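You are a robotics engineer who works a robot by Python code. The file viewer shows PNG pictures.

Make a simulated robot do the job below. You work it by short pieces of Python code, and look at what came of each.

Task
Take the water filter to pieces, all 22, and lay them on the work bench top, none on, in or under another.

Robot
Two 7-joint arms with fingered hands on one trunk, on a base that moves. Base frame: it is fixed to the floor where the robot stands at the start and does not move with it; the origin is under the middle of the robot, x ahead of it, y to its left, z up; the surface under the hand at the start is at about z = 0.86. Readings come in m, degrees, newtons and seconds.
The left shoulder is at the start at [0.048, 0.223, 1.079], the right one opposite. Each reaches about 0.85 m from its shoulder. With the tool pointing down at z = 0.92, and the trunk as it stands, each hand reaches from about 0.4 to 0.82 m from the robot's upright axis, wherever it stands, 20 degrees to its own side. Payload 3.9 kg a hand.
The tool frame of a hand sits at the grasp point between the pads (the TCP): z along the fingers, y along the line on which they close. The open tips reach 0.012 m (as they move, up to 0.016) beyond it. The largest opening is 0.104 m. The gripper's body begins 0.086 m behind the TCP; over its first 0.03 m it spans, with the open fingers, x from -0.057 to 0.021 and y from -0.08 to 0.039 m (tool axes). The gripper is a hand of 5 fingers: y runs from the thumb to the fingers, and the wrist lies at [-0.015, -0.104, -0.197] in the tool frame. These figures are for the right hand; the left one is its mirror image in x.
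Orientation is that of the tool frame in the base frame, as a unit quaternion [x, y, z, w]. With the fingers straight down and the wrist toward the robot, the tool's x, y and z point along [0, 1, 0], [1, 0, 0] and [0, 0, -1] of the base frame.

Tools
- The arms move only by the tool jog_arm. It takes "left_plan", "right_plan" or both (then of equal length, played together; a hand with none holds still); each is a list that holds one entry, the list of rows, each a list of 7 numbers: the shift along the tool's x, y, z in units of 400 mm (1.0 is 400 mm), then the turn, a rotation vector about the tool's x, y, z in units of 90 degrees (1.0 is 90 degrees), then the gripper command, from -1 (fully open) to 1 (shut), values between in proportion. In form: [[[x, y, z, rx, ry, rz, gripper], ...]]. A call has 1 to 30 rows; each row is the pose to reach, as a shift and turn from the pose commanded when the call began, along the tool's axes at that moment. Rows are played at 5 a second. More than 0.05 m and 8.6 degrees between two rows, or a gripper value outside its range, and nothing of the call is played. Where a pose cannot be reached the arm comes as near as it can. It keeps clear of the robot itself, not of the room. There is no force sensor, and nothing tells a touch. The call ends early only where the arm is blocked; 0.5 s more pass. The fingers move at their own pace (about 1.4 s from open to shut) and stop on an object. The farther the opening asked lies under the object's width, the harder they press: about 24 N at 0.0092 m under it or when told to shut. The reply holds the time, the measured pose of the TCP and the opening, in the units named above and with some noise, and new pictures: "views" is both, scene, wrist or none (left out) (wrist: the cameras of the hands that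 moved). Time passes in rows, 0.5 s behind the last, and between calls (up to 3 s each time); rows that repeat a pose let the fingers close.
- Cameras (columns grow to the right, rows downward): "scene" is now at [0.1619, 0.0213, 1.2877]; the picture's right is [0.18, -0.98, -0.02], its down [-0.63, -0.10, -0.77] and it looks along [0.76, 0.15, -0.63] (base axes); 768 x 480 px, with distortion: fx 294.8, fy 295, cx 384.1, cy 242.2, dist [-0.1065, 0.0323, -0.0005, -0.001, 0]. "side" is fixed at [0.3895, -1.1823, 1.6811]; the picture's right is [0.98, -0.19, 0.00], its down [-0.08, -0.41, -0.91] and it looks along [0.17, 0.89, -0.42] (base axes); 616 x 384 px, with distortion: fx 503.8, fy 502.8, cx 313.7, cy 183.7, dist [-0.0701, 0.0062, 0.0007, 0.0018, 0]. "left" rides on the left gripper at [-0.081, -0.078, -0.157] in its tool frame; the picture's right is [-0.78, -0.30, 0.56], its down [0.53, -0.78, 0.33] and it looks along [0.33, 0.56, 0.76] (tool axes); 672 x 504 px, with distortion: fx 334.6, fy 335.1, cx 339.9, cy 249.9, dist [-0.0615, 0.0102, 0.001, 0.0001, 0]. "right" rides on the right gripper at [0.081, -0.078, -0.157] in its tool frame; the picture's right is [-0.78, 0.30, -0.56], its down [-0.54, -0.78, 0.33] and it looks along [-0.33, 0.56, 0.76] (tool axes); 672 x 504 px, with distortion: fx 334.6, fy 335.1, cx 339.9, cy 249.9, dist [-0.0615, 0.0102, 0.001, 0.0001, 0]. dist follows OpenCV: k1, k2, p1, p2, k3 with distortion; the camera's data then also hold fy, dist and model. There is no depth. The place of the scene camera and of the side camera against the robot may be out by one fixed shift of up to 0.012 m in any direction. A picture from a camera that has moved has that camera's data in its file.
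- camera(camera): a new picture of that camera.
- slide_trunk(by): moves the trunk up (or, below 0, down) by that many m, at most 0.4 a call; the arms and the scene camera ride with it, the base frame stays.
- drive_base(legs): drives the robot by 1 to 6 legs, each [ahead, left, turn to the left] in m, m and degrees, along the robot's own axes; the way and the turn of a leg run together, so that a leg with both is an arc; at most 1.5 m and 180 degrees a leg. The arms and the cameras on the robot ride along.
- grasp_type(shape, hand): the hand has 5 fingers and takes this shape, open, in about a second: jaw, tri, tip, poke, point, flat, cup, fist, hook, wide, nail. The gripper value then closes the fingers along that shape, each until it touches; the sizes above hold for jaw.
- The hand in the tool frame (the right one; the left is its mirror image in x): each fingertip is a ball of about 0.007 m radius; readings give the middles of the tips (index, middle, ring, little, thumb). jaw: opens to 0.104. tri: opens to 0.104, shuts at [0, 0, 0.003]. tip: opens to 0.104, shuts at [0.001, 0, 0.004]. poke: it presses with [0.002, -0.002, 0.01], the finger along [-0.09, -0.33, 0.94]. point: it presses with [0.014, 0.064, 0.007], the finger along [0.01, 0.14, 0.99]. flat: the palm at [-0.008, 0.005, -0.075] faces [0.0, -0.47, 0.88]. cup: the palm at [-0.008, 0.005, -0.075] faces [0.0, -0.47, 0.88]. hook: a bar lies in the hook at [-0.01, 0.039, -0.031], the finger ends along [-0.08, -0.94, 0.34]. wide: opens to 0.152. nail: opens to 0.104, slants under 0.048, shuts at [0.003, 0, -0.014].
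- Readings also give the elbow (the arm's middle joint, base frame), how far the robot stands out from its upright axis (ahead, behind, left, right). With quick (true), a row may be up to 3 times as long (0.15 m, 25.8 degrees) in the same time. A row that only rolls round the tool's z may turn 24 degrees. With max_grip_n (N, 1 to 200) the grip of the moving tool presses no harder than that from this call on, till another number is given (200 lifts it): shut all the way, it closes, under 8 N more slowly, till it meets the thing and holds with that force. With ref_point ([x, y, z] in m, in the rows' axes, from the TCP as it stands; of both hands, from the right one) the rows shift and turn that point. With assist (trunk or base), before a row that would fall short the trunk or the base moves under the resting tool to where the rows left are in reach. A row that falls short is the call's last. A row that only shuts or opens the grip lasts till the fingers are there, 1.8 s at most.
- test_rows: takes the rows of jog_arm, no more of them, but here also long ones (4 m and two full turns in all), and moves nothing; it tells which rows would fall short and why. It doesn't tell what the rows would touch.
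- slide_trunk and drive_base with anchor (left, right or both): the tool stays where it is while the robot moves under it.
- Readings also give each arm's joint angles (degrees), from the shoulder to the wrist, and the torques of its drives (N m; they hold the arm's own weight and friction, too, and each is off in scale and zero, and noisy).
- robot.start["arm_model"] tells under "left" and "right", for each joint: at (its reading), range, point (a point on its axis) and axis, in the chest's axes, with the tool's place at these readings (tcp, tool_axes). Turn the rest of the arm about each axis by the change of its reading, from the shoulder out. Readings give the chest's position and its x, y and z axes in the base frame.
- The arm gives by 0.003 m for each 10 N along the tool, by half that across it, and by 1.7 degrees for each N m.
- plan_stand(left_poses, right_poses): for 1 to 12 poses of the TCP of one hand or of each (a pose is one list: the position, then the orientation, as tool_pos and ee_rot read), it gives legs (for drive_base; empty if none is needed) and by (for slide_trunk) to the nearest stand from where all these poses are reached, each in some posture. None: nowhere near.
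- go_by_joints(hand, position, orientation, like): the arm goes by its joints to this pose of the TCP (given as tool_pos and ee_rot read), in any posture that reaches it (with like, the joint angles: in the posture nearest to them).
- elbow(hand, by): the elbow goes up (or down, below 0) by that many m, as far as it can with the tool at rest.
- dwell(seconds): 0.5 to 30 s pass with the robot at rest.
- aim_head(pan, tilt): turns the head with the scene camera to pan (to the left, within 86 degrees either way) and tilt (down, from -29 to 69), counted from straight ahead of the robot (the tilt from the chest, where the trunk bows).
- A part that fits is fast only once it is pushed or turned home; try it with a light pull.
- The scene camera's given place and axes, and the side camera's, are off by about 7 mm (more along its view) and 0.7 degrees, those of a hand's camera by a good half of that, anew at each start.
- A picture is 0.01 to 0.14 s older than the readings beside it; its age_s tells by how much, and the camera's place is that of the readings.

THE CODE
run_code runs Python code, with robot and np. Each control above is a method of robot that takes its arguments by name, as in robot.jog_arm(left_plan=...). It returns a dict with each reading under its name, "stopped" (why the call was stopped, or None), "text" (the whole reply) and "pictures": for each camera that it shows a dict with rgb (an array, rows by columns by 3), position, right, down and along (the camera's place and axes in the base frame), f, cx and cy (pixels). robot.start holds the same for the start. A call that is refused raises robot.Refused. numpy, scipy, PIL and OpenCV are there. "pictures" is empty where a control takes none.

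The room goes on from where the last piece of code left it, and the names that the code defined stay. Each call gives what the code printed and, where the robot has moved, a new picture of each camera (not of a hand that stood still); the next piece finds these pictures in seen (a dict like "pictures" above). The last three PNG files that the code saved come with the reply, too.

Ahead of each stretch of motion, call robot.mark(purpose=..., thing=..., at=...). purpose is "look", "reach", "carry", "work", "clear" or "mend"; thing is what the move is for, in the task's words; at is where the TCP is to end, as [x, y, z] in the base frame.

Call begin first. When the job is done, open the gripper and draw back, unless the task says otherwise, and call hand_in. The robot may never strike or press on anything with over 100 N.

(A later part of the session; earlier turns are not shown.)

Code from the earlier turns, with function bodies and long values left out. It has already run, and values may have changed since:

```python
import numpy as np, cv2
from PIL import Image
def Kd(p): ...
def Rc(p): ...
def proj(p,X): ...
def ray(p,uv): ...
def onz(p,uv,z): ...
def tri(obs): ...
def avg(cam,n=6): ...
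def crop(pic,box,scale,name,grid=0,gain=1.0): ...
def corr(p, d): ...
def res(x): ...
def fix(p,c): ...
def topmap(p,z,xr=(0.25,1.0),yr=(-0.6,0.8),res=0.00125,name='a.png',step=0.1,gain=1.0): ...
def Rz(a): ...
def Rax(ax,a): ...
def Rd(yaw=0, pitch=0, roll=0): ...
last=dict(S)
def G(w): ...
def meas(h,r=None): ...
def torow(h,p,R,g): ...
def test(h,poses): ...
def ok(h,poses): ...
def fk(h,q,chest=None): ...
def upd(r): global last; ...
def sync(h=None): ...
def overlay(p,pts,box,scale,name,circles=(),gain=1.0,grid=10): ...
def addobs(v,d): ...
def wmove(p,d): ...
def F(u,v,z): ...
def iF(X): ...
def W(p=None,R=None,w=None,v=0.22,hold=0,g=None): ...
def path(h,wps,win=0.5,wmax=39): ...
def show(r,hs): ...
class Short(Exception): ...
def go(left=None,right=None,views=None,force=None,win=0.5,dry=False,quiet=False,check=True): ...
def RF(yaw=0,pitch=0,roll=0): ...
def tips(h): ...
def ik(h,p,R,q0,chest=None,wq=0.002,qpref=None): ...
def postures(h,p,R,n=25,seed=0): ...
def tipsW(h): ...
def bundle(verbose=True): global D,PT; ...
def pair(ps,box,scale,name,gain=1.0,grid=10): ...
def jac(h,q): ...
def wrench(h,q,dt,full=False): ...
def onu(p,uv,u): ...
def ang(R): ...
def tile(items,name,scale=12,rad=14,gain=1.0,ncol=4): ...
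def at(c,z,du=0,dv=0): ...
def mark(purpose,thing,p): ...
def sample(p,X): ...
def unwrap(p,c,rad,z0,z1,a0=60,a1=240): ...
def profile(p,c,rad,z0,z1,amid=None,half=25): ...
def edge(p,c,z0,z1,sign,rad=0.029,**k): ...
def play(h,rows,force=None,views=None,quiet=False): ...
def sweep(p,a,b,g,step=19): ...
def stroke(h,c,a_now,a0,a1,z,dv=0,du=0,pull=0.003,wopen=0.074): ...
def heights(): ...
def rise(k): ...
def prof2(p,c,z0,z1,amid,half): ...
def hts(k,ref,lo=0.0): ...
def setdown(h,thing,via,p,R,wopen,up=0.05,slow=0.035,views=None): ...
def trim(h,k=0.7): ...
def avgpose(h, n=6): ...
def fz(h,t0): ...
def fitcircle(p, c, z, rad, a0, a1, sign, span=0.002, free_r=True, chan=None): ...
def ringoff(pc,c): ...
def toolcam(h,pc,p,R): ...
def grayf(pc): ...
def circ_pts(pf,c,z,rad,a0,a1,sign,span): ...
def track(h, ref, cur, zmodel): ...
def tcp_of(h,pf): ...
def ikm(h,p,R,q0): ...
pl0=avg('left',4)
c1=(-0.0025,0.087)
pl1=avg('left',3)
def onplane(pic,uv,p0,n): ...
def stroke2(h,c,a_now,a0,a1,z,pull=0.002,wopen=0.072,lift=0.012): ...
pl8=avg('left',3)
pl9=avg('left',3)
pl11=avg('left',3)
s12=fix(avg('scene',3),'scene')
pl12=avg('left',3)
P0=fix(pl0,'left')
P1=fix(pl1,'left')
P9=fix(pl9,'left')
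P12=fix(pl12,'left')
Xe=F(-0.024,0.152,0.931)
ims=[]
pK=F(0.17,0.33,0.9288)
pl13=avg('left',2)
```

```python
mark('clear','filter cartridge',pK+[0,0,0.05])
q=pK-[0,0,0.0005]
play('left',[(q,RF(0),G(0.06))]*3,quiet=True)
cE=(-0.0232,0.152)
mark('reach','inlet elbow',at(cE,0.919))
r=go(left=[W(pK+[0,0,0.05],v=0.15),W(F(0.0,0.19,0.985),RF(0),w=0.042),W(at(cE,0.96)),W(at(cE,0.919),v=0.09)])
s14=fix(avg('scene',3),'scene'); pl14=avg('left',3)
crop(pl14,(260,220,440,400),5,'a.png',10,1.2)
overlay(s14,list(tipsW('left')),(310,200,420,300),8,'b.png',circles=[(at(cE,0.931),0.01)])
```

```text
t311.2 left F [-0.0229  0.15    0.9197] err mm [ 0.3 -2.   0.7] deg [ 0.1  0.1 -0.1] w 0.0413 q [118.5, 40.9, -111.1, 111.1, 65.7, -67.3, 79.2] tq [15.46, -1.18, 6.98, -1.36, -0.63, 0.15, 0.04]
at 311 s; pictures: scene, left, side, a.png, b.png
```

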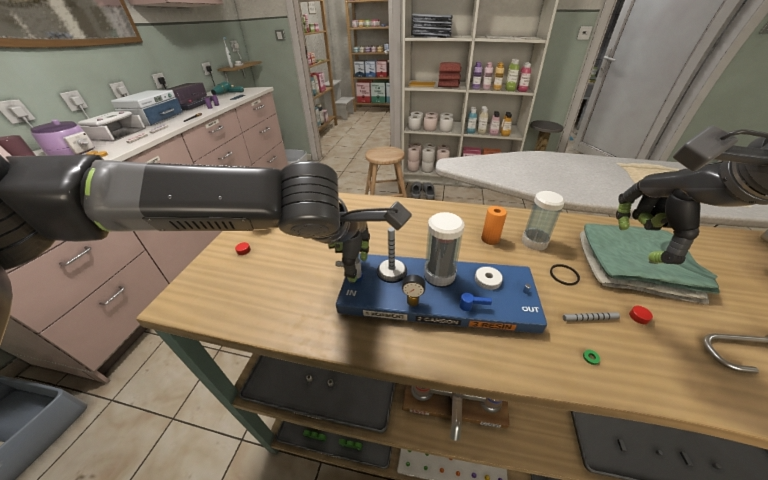

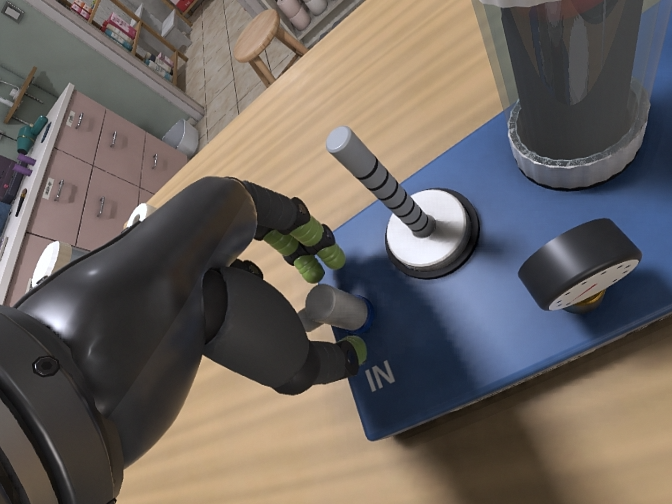

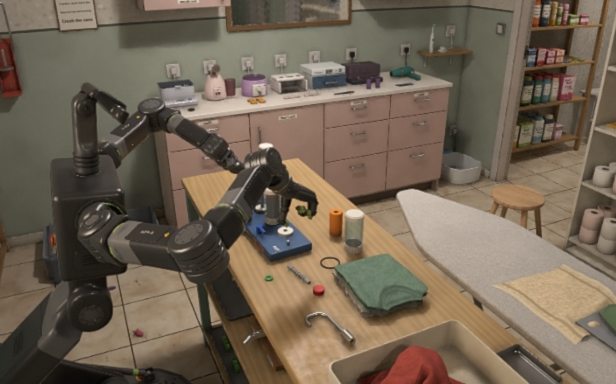

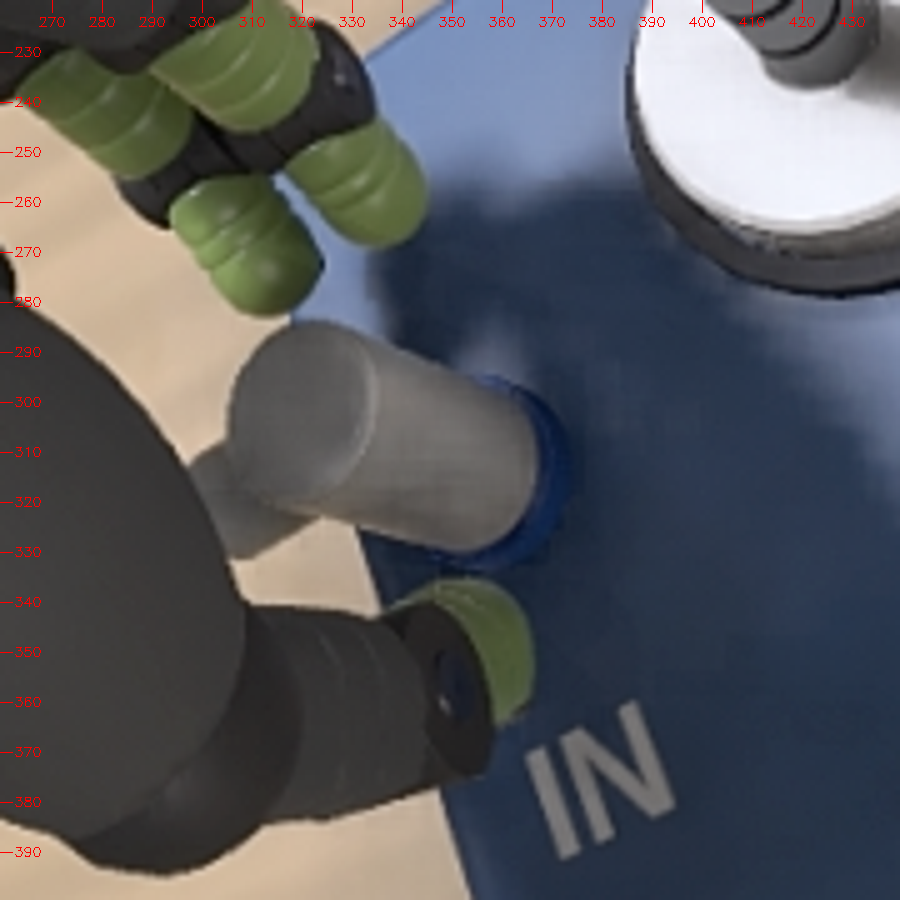

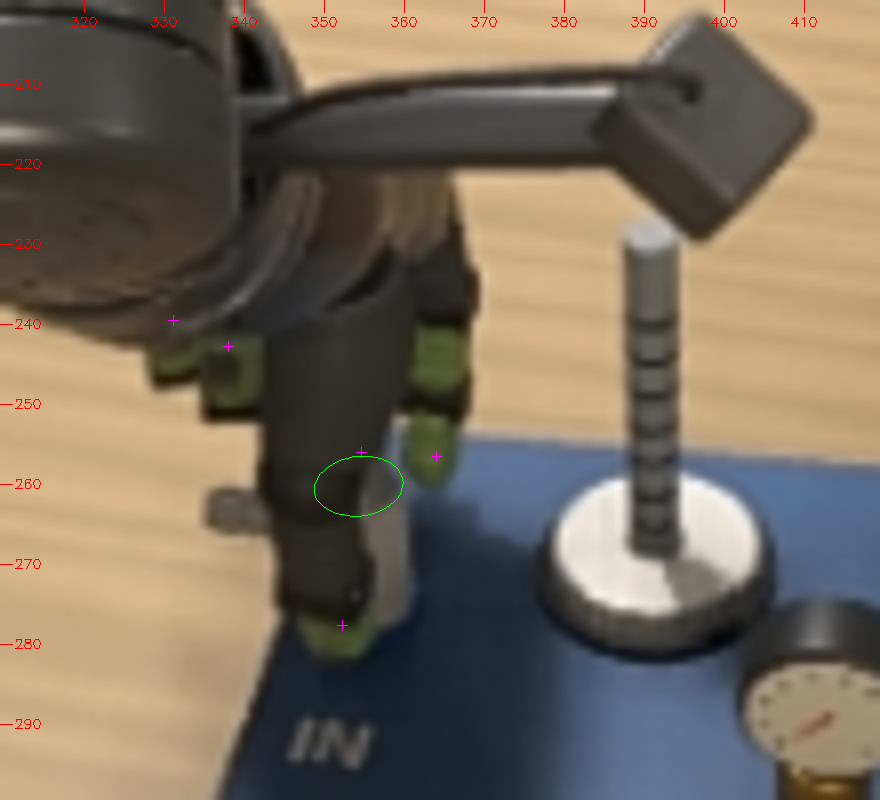

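```python
cE2=(cE[0]-0.0018,cE[1]+0.002)
r=play('left',[(at(cE2,0.919),RF(0),G(0.03)),(at(cE2,0.919),RF(0),1.0),(at(cE2,0.919),RF(0),1.0)],force=22)
print(last['left_fingertips'])
t0=np.array(last['left_joint torques']); pl15=avg('left',3)
mark('work','inlet elbow',at(cE2,0.95))
r=play('left',[(at(cE2,z),RF(0),1.0) for z in (0.921,0.923,0.925,0.927)])
print(fz('left',t0)); print(last['left_fingertips'])
pl16=avg('left',3)
pair([pl15,pl16],(270,230,420,390),4,'a.png',gain=1.3)
```

```text
t313.0 left F [-0.0254  0.1534  0.9183] err mm [-0.4 -0.6 -0.7] deg [-0.   0.2  0. ] w 0.0109 q [118.6, 41.6, -111.2, 111.8, 65.4, -67.3, 79.2] tq [14.01, -2.31, 6.45, -0.54, -0.32, -0.02, 0.05]
[[-0.0094, 0.0133, 0.0045], [0.0097, 0.0116, 0.0043], [0.0249, -0.0072, -0.0585], [0.0359, -0.0066, -0.0662], [-0.0001, -0.0148, 0.0031]]
t314.4 left F [-0.0247  0.1529  0.9271] err mm [ 0.3 -1.1  0.1] deg [-0.   0.2  0. ] w 0.0093 q [119.9, 41.4, -111.7, 111.4, 66.9, -67.2, 78.6] tq [14.57, -2.47, 6.47, -1.38, -0.61, 0.11, 0.04]
[ 2.5 -0.4 -0.1]
[[-0.0103, 0.0128, 0.0054], [0.0097, 0.0106, 0.0041], [0.0251, -0.0043, -0.0646], [0.037, -0.005, -0.0692], [0.0, -0.0138, 0.0033]]
at 314 s; pictures: scene, left, side, a.png
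```

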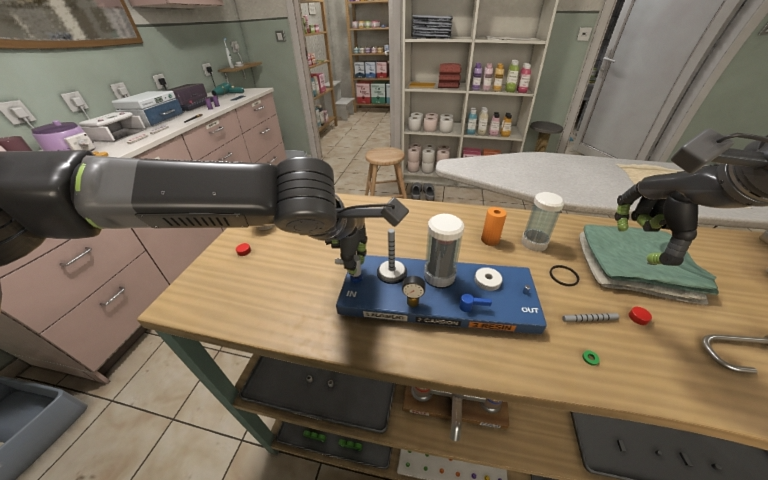

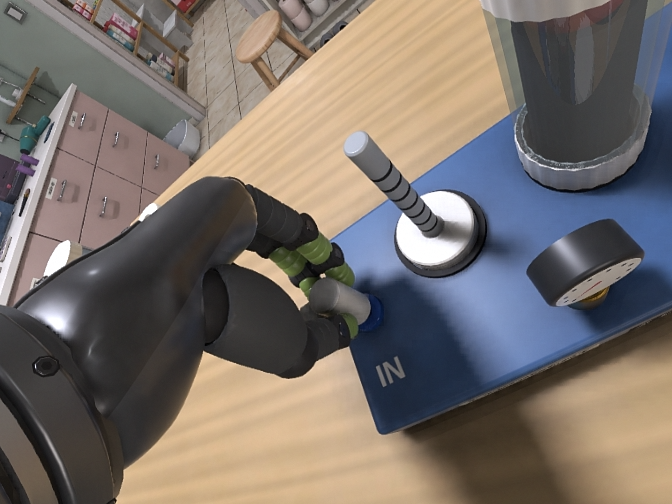

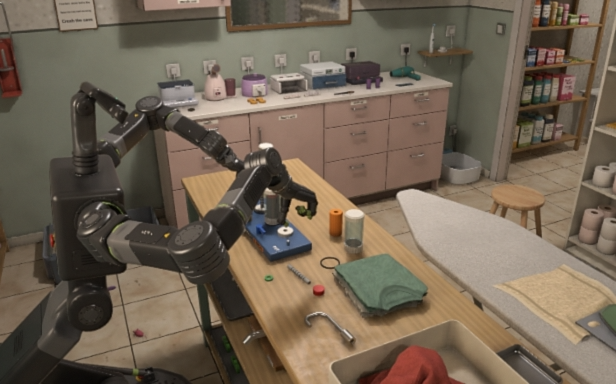

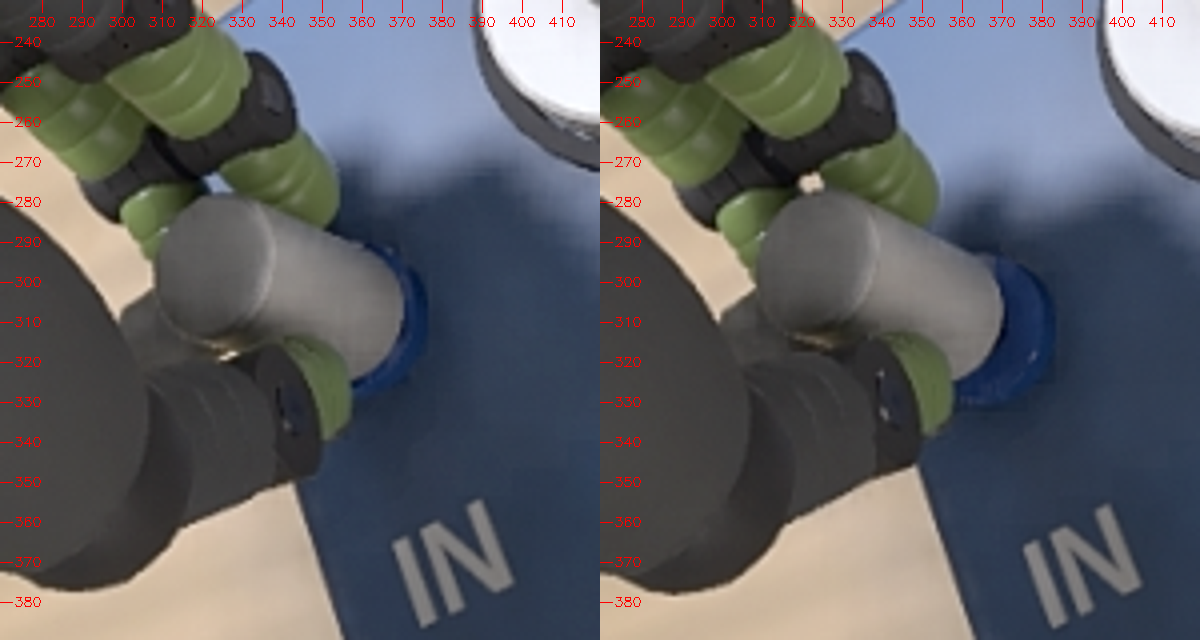

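```python
pE=F(0.06,0.345,0.8825)
mark('carry','inlet elbow',pE)
r=go(left=[W(at(cE2,0.958),v=0.08),W(F(0.02,0.27,0.955)),W(pE+[0,0,0.03]),W(pE,v=0.05)],force=14)
pl17=avg('left',3); s17=fix(avg('scene',3),'scene')
pair([pl16,pl17],(270,230,420,390),4,'a.png',gain=1.3)
crop(s17,(320,210,440,320),7,'b.png')
```

```text
t317.2 left F [0.0623 0.3463 0.8837] err mm [2.3 1.3 1.2] deg [ 0.   0.  -0.1] w 0.0112 q [111.6, 56.6, -112.9, 88.2, 74.4, -49.5, 41.9] tq [14.06, -2.66, 7.08, -0.8, -0.3, 0.51, -0.02]
at 317 s; pictures: scene, left, side, a.png, b.png
```

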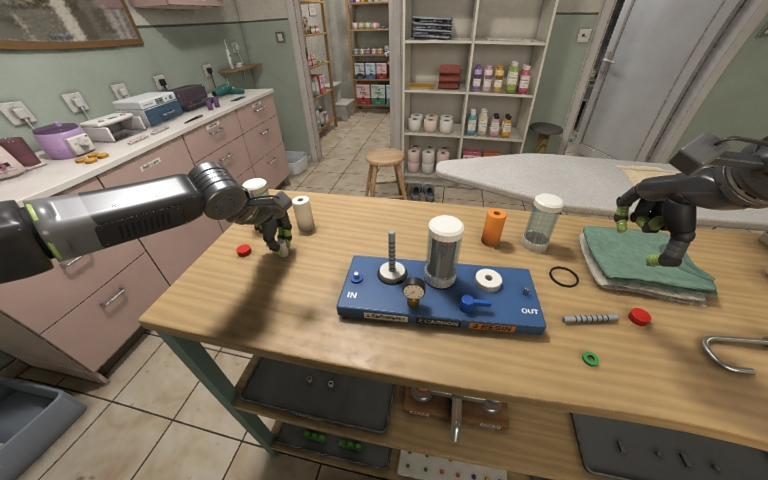

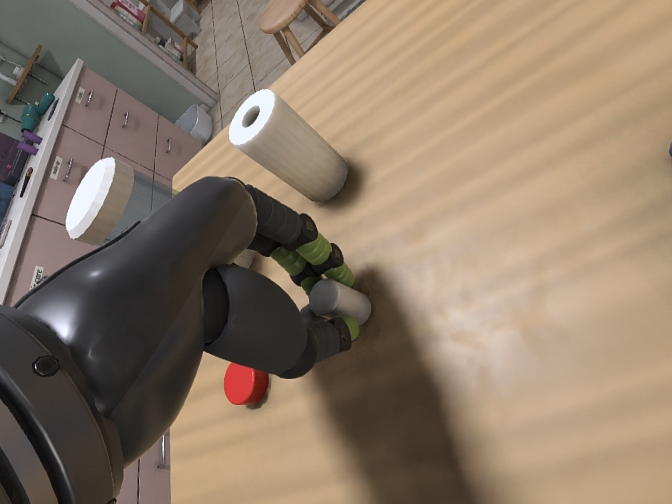

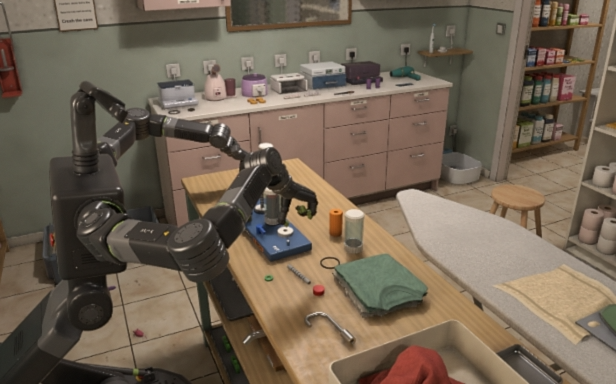

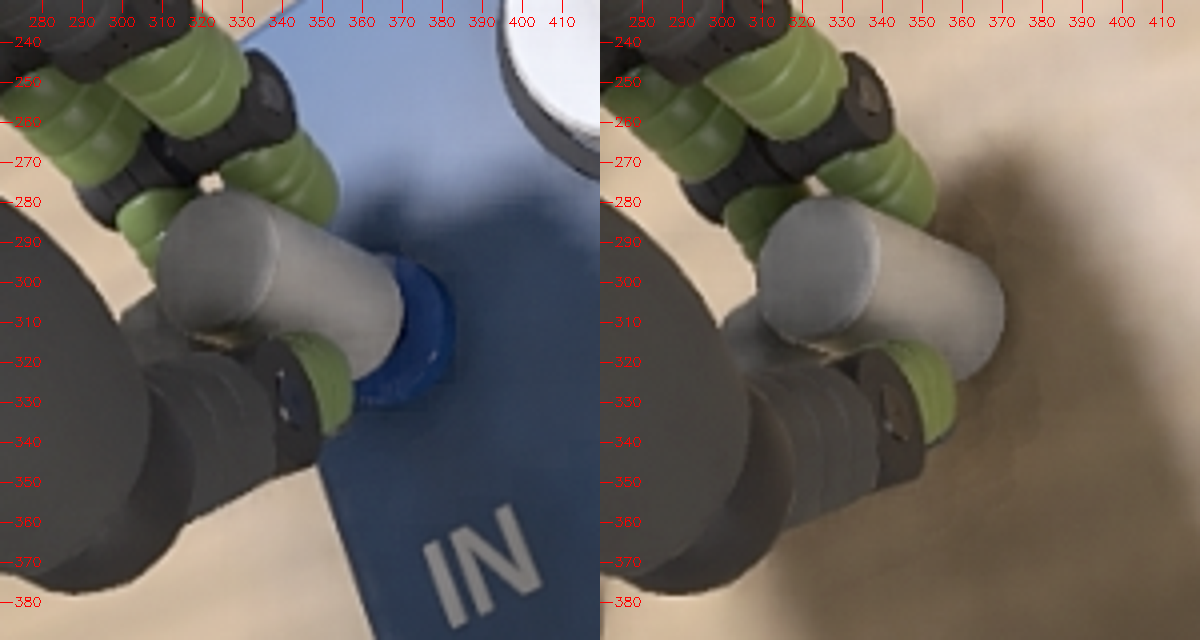

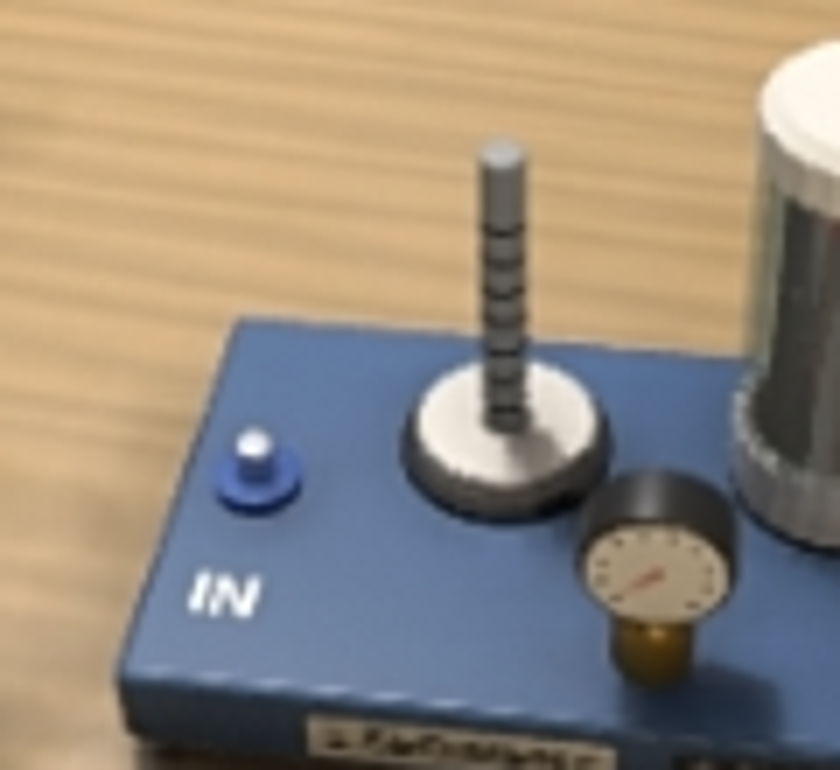

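```python
mark('clear','inlet elbow',pE+[0,0,0.05])
q=pE-[0,0,0.001]
play('left',[(q,RF(0),1.0),(q,RF(0),G(0.036)),(q,RF(0),G(0.036)),(q,RF(0),G(0.036))],quiet=True)
Rside=RF(0,0,-76)
pR=at(c1,0.956,0,0.002)
wp=[W(pE+[0,0,0.045],v=0.15),W(at(c1,0.985,0.01,0.13),RF(0,0,-50),w=0.036),W(at(c1,0.965,0,0.045),Rside),W(pR,v=0.09)]
ok=go(left=wp,dry=True)
if ok:
    mark('reach','core rod',pR)
    r=go(left=wp)
    pl18=avg('left',3); s18=fix(avg('scene',3),'scene')
    crop(pl18,(250,200,450,400),4,'a.png',10,1.2)
    overlay(s18,list(tipsW('left')),(320,200,440,320),7,'b.png')
```

```text
17 rows; ok
t322.9 left F [-0.0028  0.09    0.9572] err mm [-0.3  1.   1.2] deg [ 0.  -0.  -0.1] w 0.0357 q [84.1, 57.6, -91.0, 104.9, 131.7, -2.7, 29.5] tq [14.47, 0.82, 7.43, 1.11, 0.05, 0.71, 0.05]
at 323 s; pictures: scene, left, side, a.png, b.png
```

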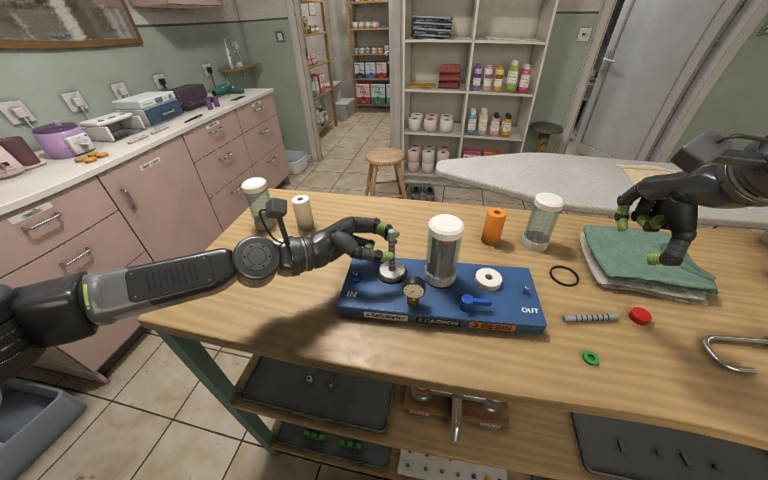

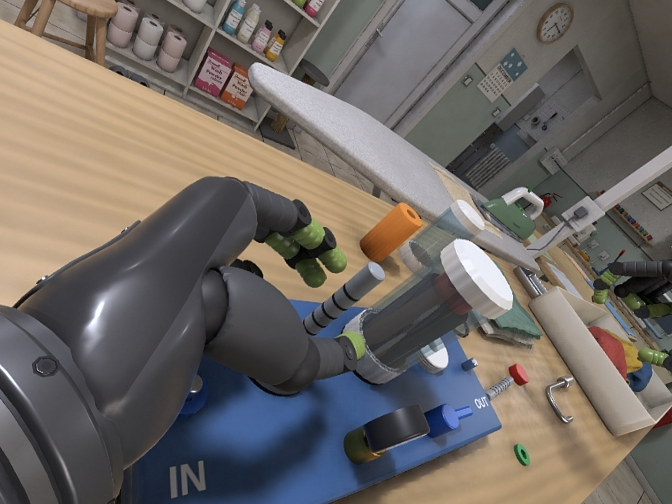

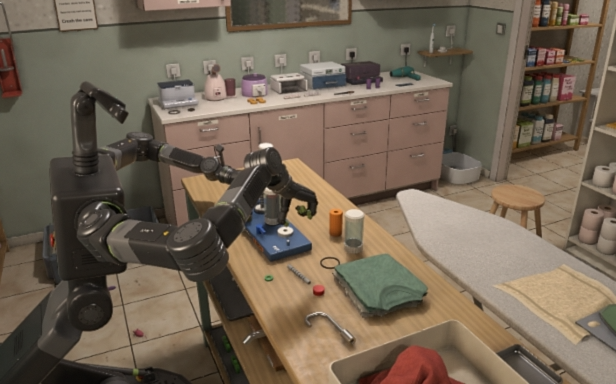

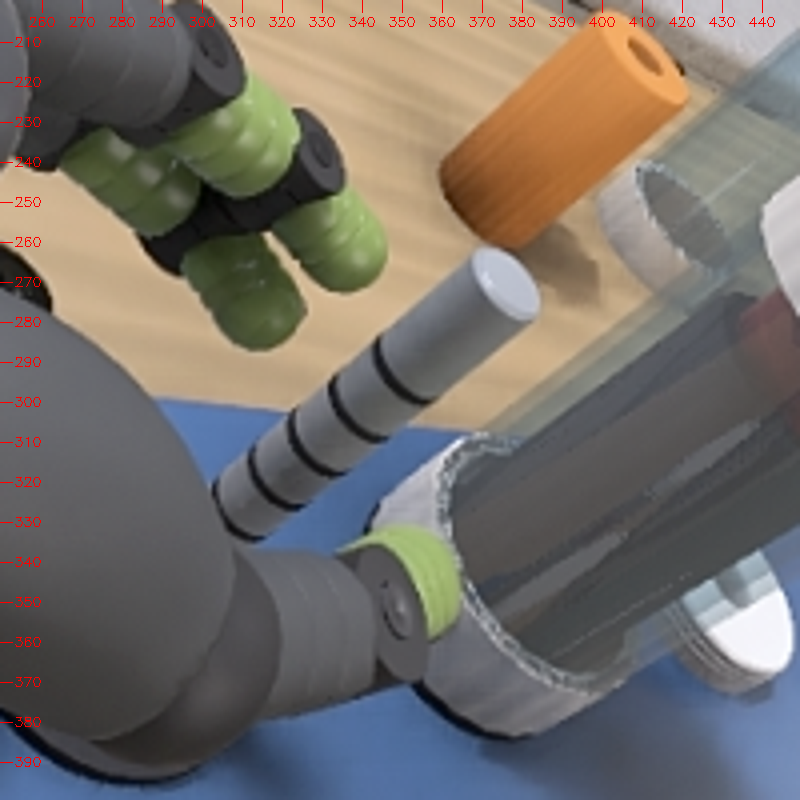

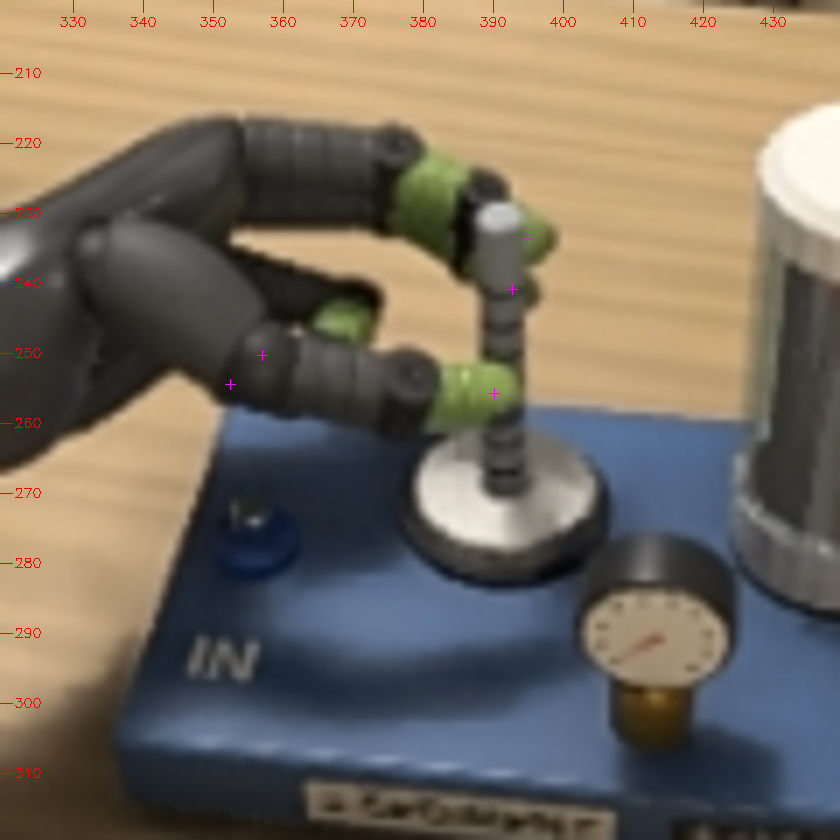

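```python
pR=at(c1,0.956,-0.0005,0.001)
r=play('left',[(pR,Rside,G(0.02)),(pR,Rside,1.0),(pR,Rside,1.0),(pR,Rside,1.0)],force=12)
print(last['left_fingertips']); pl19=avg('left',2)
pRd=F(-0.03,0.405,0.871)
mark('carry','core rod',pRd)
r=go(left=[W(pR+[0,0,0.012],v=0.05),W(pR+[0,0,0.04],v=0.1)])
print(last['left_fingertips'])
pl20=avg('left',3); s20=fix(avg('scene',3),'scene')
pair([pl19,pl20],(260,220,420,390),4,'a.png',gain=1.2)
crop(s20,(320,190,440,310),7,'b.png')
```

```text
t325.1 left F [-0.0026  0.0884  0.9572] err mm [0.4 0.4 1.2] deg [ 0.2  0.1 -0.2] w 0.0074 q [84.2, 57.5, -91.2, 104.9, 131.7, -2.5, 29.5] tq [14.24, 1.19, 7.37, 1.46, 0.01, 0.58, 0.02]
[[-0.008, 0.0093, 0.0041], [0.0079, 0.0103, 0.0038], [0.0248, -0.0072, -0.0635], [0.0365, -0.0074, -0.068], [0.0, -0.0116, 0.0031]]
t326.7 left F [-0.0039  0.0886  0.9955] err mm [-0.9  0.6 -0.5] deg [ 0.2  0.1 -0.2] w 0.0073 q [97.3, 58.0, -100.9, 107.0, 133.1, -1.5, 35.1] tq [14.26, -0.94, 7.59, 0.53, 0.06, 0.8, -0.05]
[[-0.0084, 0.0105, 0.0037], [0.0079, 0.0103, 0.0038], [0.0246, -0.0044, -0.0661], [0.0373, -0.006, -0.0713], [0.0, -0.0116, 0.0031]]
at 327 s; pictures: scene, left, side, a.png, b.png
```

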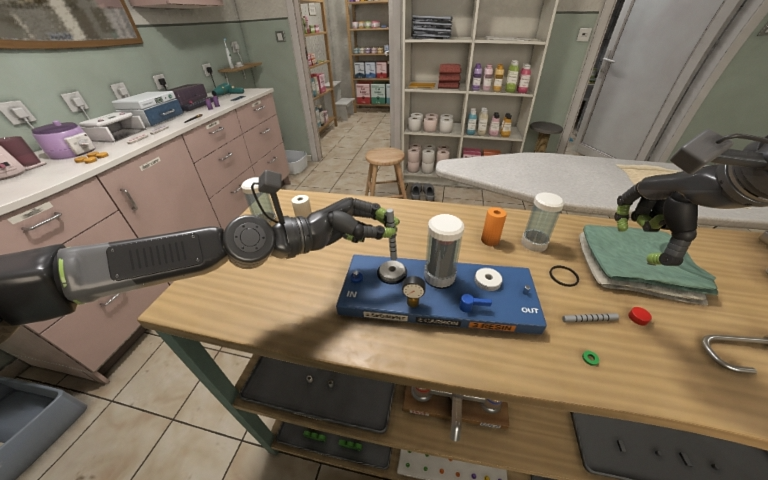

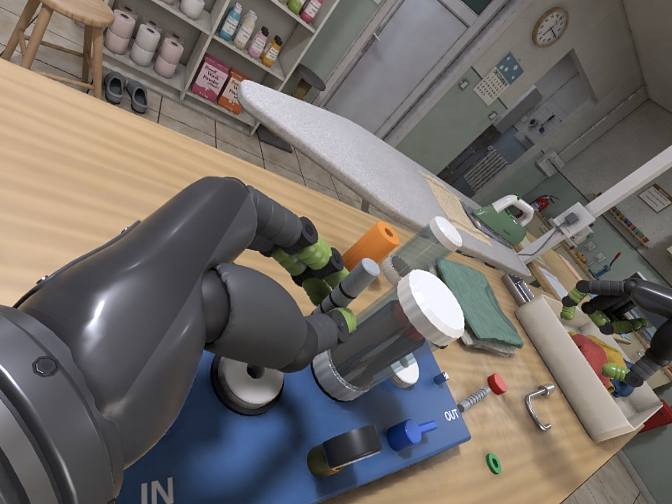

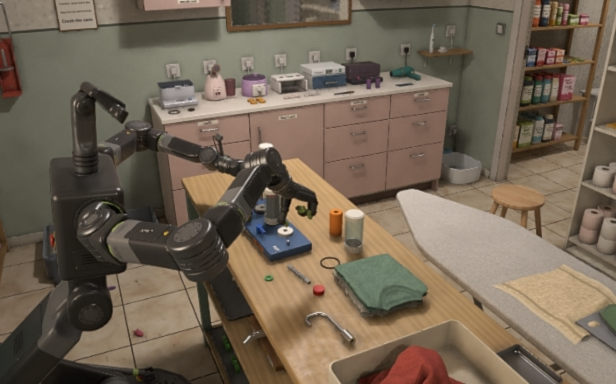

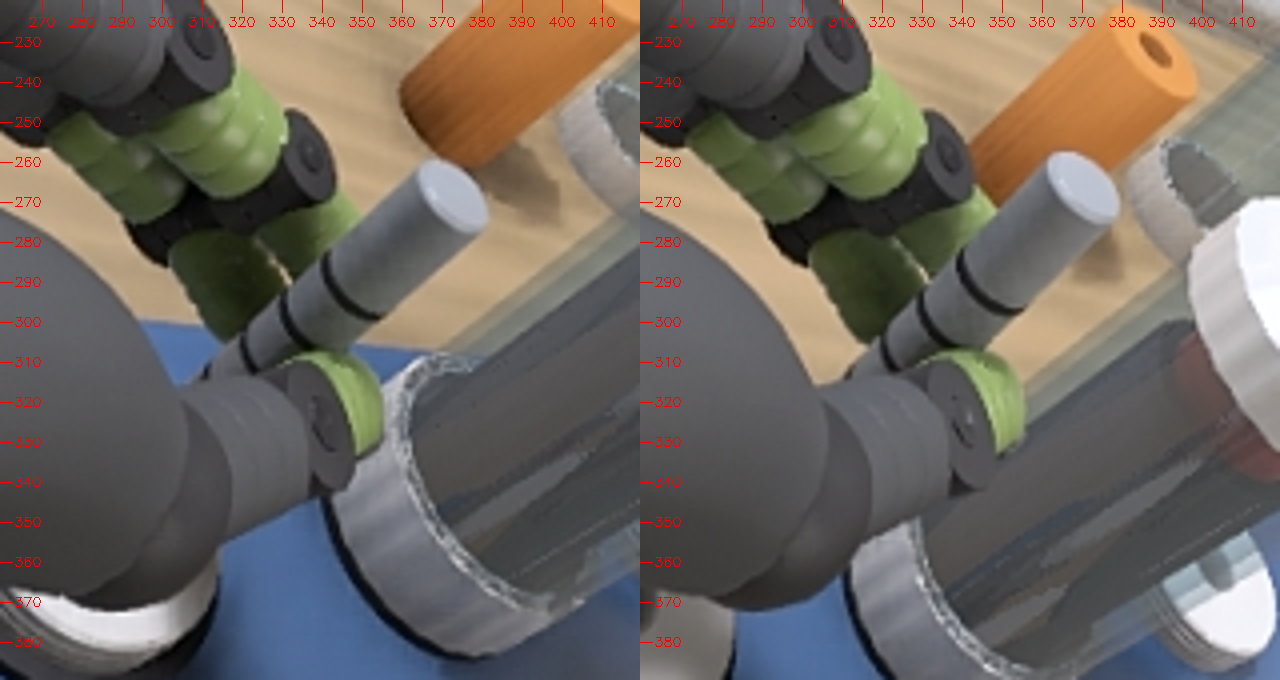

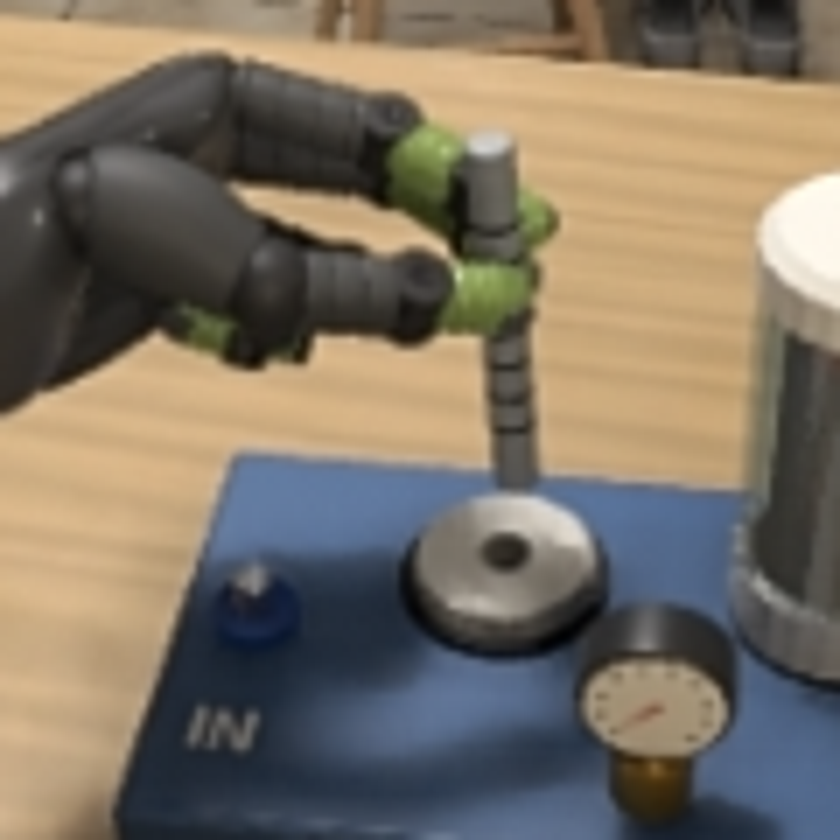

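```python
Rl=RF(0,0,10)
wp=[W(F(-0.02,0.30,0.98),RF(0,0,-20)),W(pRd+[0,0,0.035],Rl),W(pRd,v=0.05)]
r=go(left=wp)
pl21=avg('left',3); s21=fix(avg('scene',3),'scene')
pair([pl20,pl21],(260,220,420,390),4,'a.png',gain=1.2)
crop(s21,(180,200,320,320),6,'b.png')
```

```text
t330.4 left F [-0.0303  0.4054  0.8749] err mm [-0.3  0.4  3.9] deg [ 0.2 -0.1  0. ] w 0.0058 q [123.2, 71.6, -124.1, 108.3, 60.8, -56.5, 45.8] tq [8.88, -5.81, 6.1, 0.12, -0.14, 0.31, 0.09]
at 330 s; pictures: scene, left, side, a.png, b.png
```

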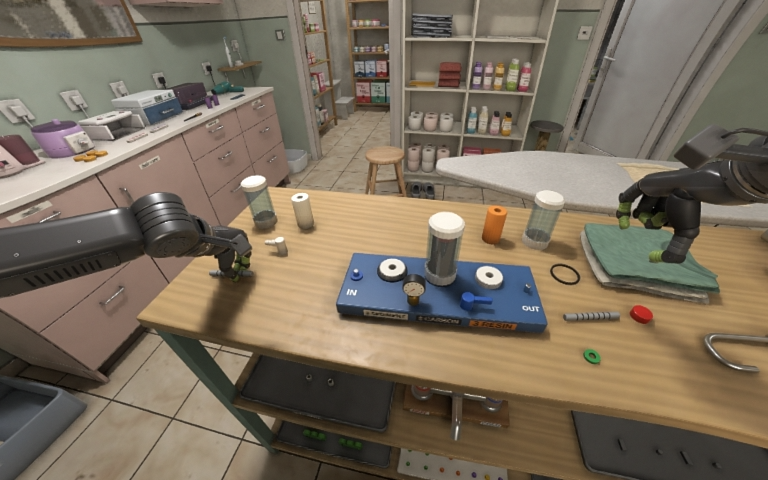

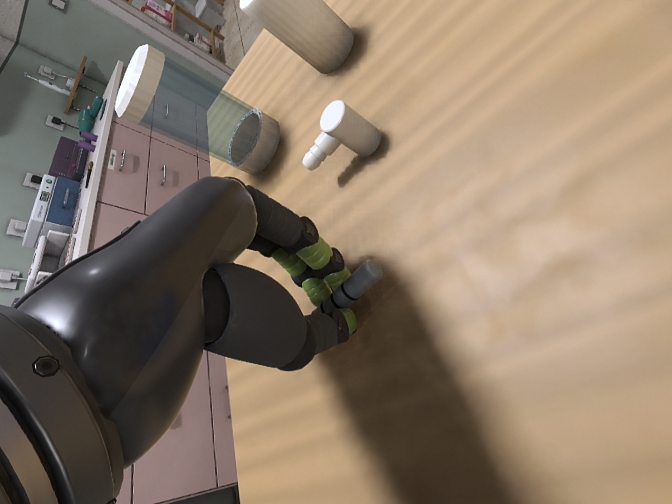

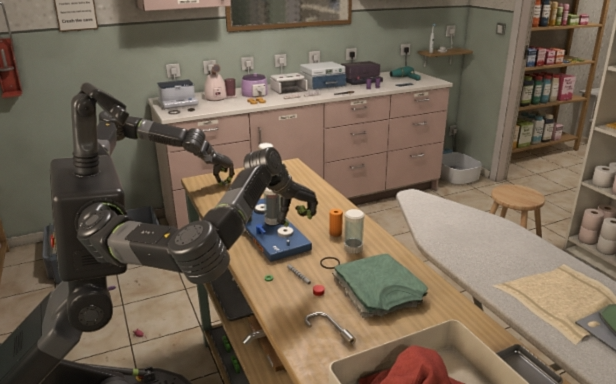

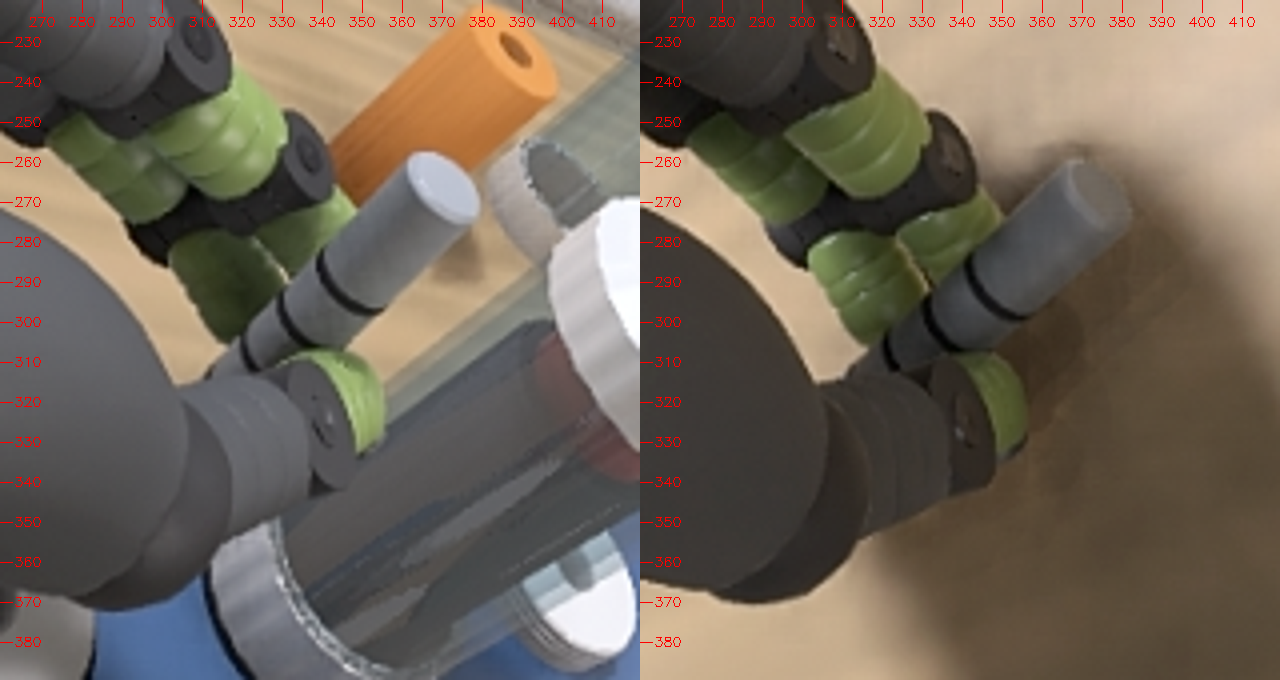

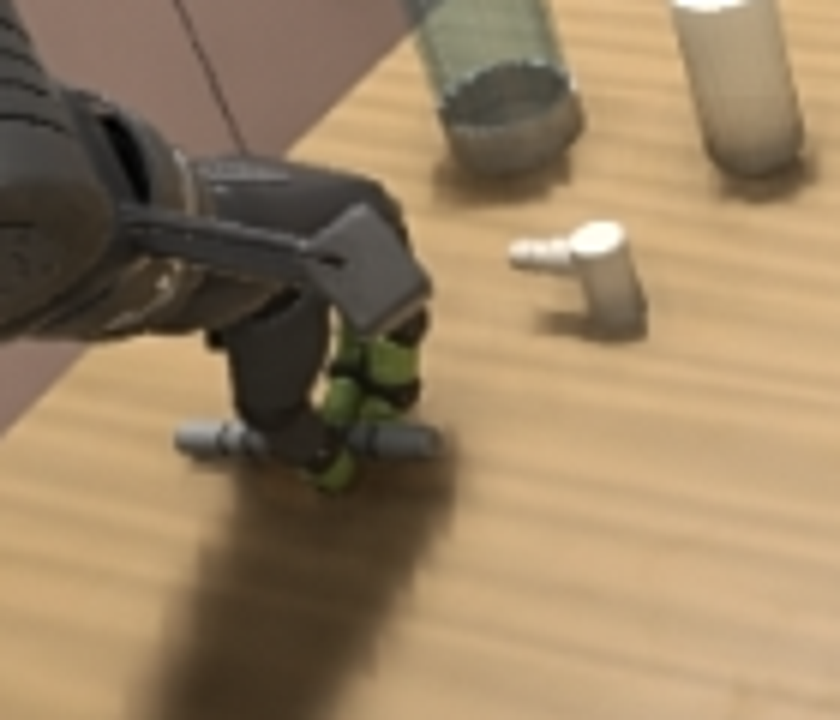

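```python
mark('clear','core rod',pRd+[0,0,0.05])
q=pRd+[0,0,0.002]
play('left',[(q,Rl,G(0.016)),(q,Rl,G(0.016)),(q,Rl,G(0.03)),(q,Rl,G(0.03))],quiet=True)
c2=(-0.0035,-0.003)
mark('reach','filter housing',at(c2,1.0105))
r=go(left=[W(pRd+[0,0,0.05],v=0.15),W(F(-0.015,0.17,1.04),RF(-65),w=0.074),W(at(c2,1.045),RF(-120)),W(at(c2,1.0105),v=0.08)])
t=test('left',[(at(c2,1.0115),RF(a)) for a in range(-110,71,10)]); print(t['text'][:400])
pl22=avg('left',3); s22=fix(avg('scene',3),'scene')
pair([pl1,pl22],(250,180,420,420),4,'a.png',gain=1.4)
```

```text
t337.6 left F [-0.0027 -0.002   1.0109] err mm [0.8 1.  0.4] deg [ 0.1 -0.   0.2] w 0.0748 q [108.6, 6.3, -88.8, 41.3, 132.3, -93.6, -77.9] tq [20.26, 0.38, 4.88, -0.52, 0.76, 0.13, 0.08]
left hand would fall short: row 18, 19 (row 18: joint 5, 6 at its end (1 is at the shoulder); short by 0.002 m and 163.0 degrees; another posture of the arm reaches the last pose; with assist the robot looks for a place from which the rows are in reach)
left fingertips at the last pose, as now bent (base frame): [[0.547, 0.292, 1.007], [0.529, 0.292, 1.007], [0.511, 0.242, 1.066], [0.5, 0.241, 1.0
at 338 s; pictures: scene, left, side, a.png
```

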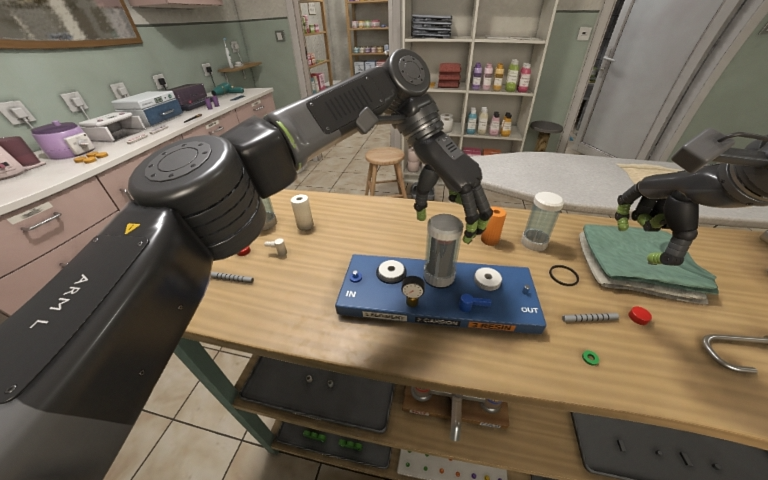

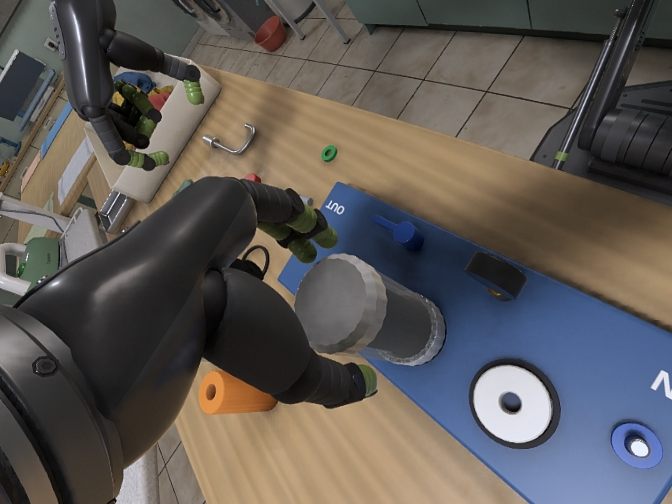

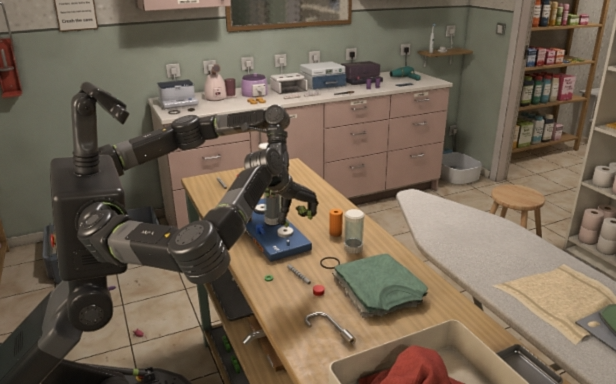

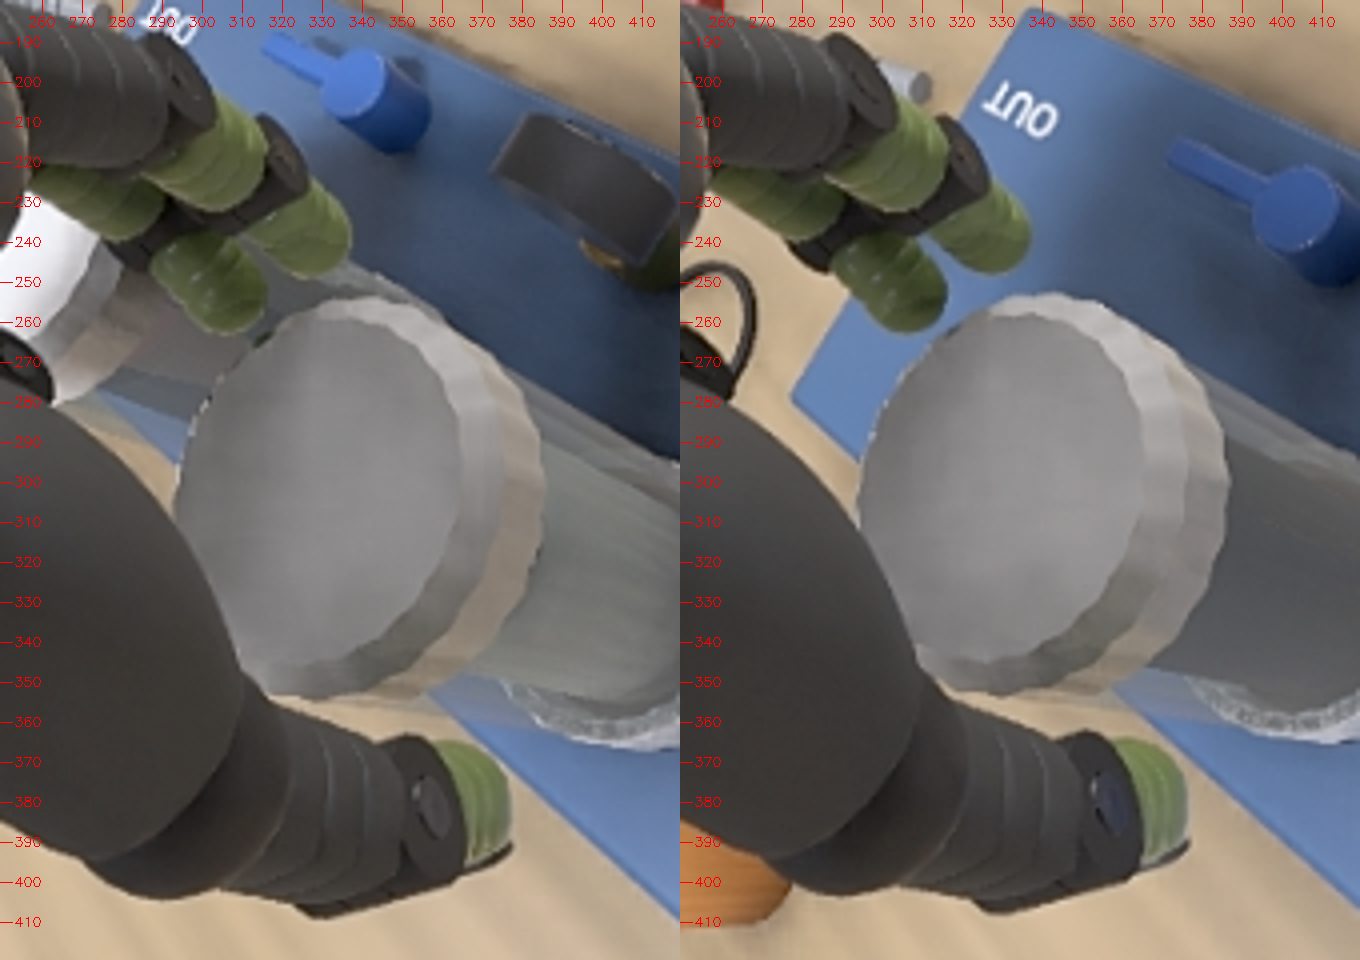

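```python
t=robot.test_rows(left_plan=[[[0,0,-0.0025,0,0,-a/90,-1] for a in range(10,191,10)]]); print(t['text'][:300])
print(torow('left',at(c2,1.0115),RF(-100),-1))
if 'every row is in reach' in t['text']:
    mark('work','filter housing',at(c2,1.0105))
    stroke('left',c2,None,-120,62,1.0105,pull=0.002)
    s23=fix(avg('scene',3),'scene')
    for k in (1,2,3):
        stroke2('left',c2,62,-120,62,1.0105+0.00125*k,lift=0)
    s24=fix(avg('scene',3),'scene')
    pair([s22,s23,s24],(400,185,490,295),5,'b.png')
```

```text
every row is in reach
left fingertips at the last pose, as now bent (base frame): [[0.547, 0.292, 1.007], [0.529, 0.292, 1.007], [0.511, 0.242, 1.066], [0.5, 0.241, 1.073], [0.534, 0.203, 1.008]]
[-1.4689657357603225e-17, -6.781621360474428e-17, -0.002500000000000835, 0.0, 0.0, -0.22222222222222235, -1.0]
t342.1 left F [-0.0045 -0.003   1.0112] err mm [-1.  -0.  -1.3] deg [0.1 0.3 0. ] w 0.0471 q [123.3, -6.5, -109.3, 60.7, 92.9, -106.2, 121.8] tq [17.41, 1.72, 4.64, -2.42, -0.33, -0.41, -0.01]
closed at 1.0114 0.048 rise mm -0.2
t350.1 left F [-0.0035 -0.0033  1.0135] err mm [-0.  -0.3 -0.2] deg [0.2 0.1 0.4] w 0.0463 q [118.6, -5.4, -100.7, 60.3, 83.9, -111.8, 121.8] tq [18.21, 1.92, 4.56, -2.36, -0.74, -0.44, 0.09]
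closed at 1.0109 0.0509 rise mm 2.6
t359.5 left F [-0.0047 -0.0026  1.0138] err mm [-1.2  0.4 -1.2] deg [-0.2  0.2 -0.3] w 0.0463 q [119.0, -5.0, -101.8, 60.9, 85.4, -110.6, 121.6] tq [19.97, 3.31, 4.79, -3.56, -1.44, -0.63, 0.22]
closed at 1.0117 0.0474 rise mm 2.1
t367.5 left F [-0.0038 -0.0037  1.0169] err mm [-0.3 -0.7  0.7] deg [-0.2  0.1  0.2] w 0.0475 q [118.3, -5.1, -100.0, 60.4, 83.7, -112.1, 121.6] tq [19.52, 3.1, 5.11, -1.53, -0.89, -1.55, 0.04]
closed at 1.0144 0.0521 rise mm 2.5
at 367 s; pictures: scene, left, side, b.png
```

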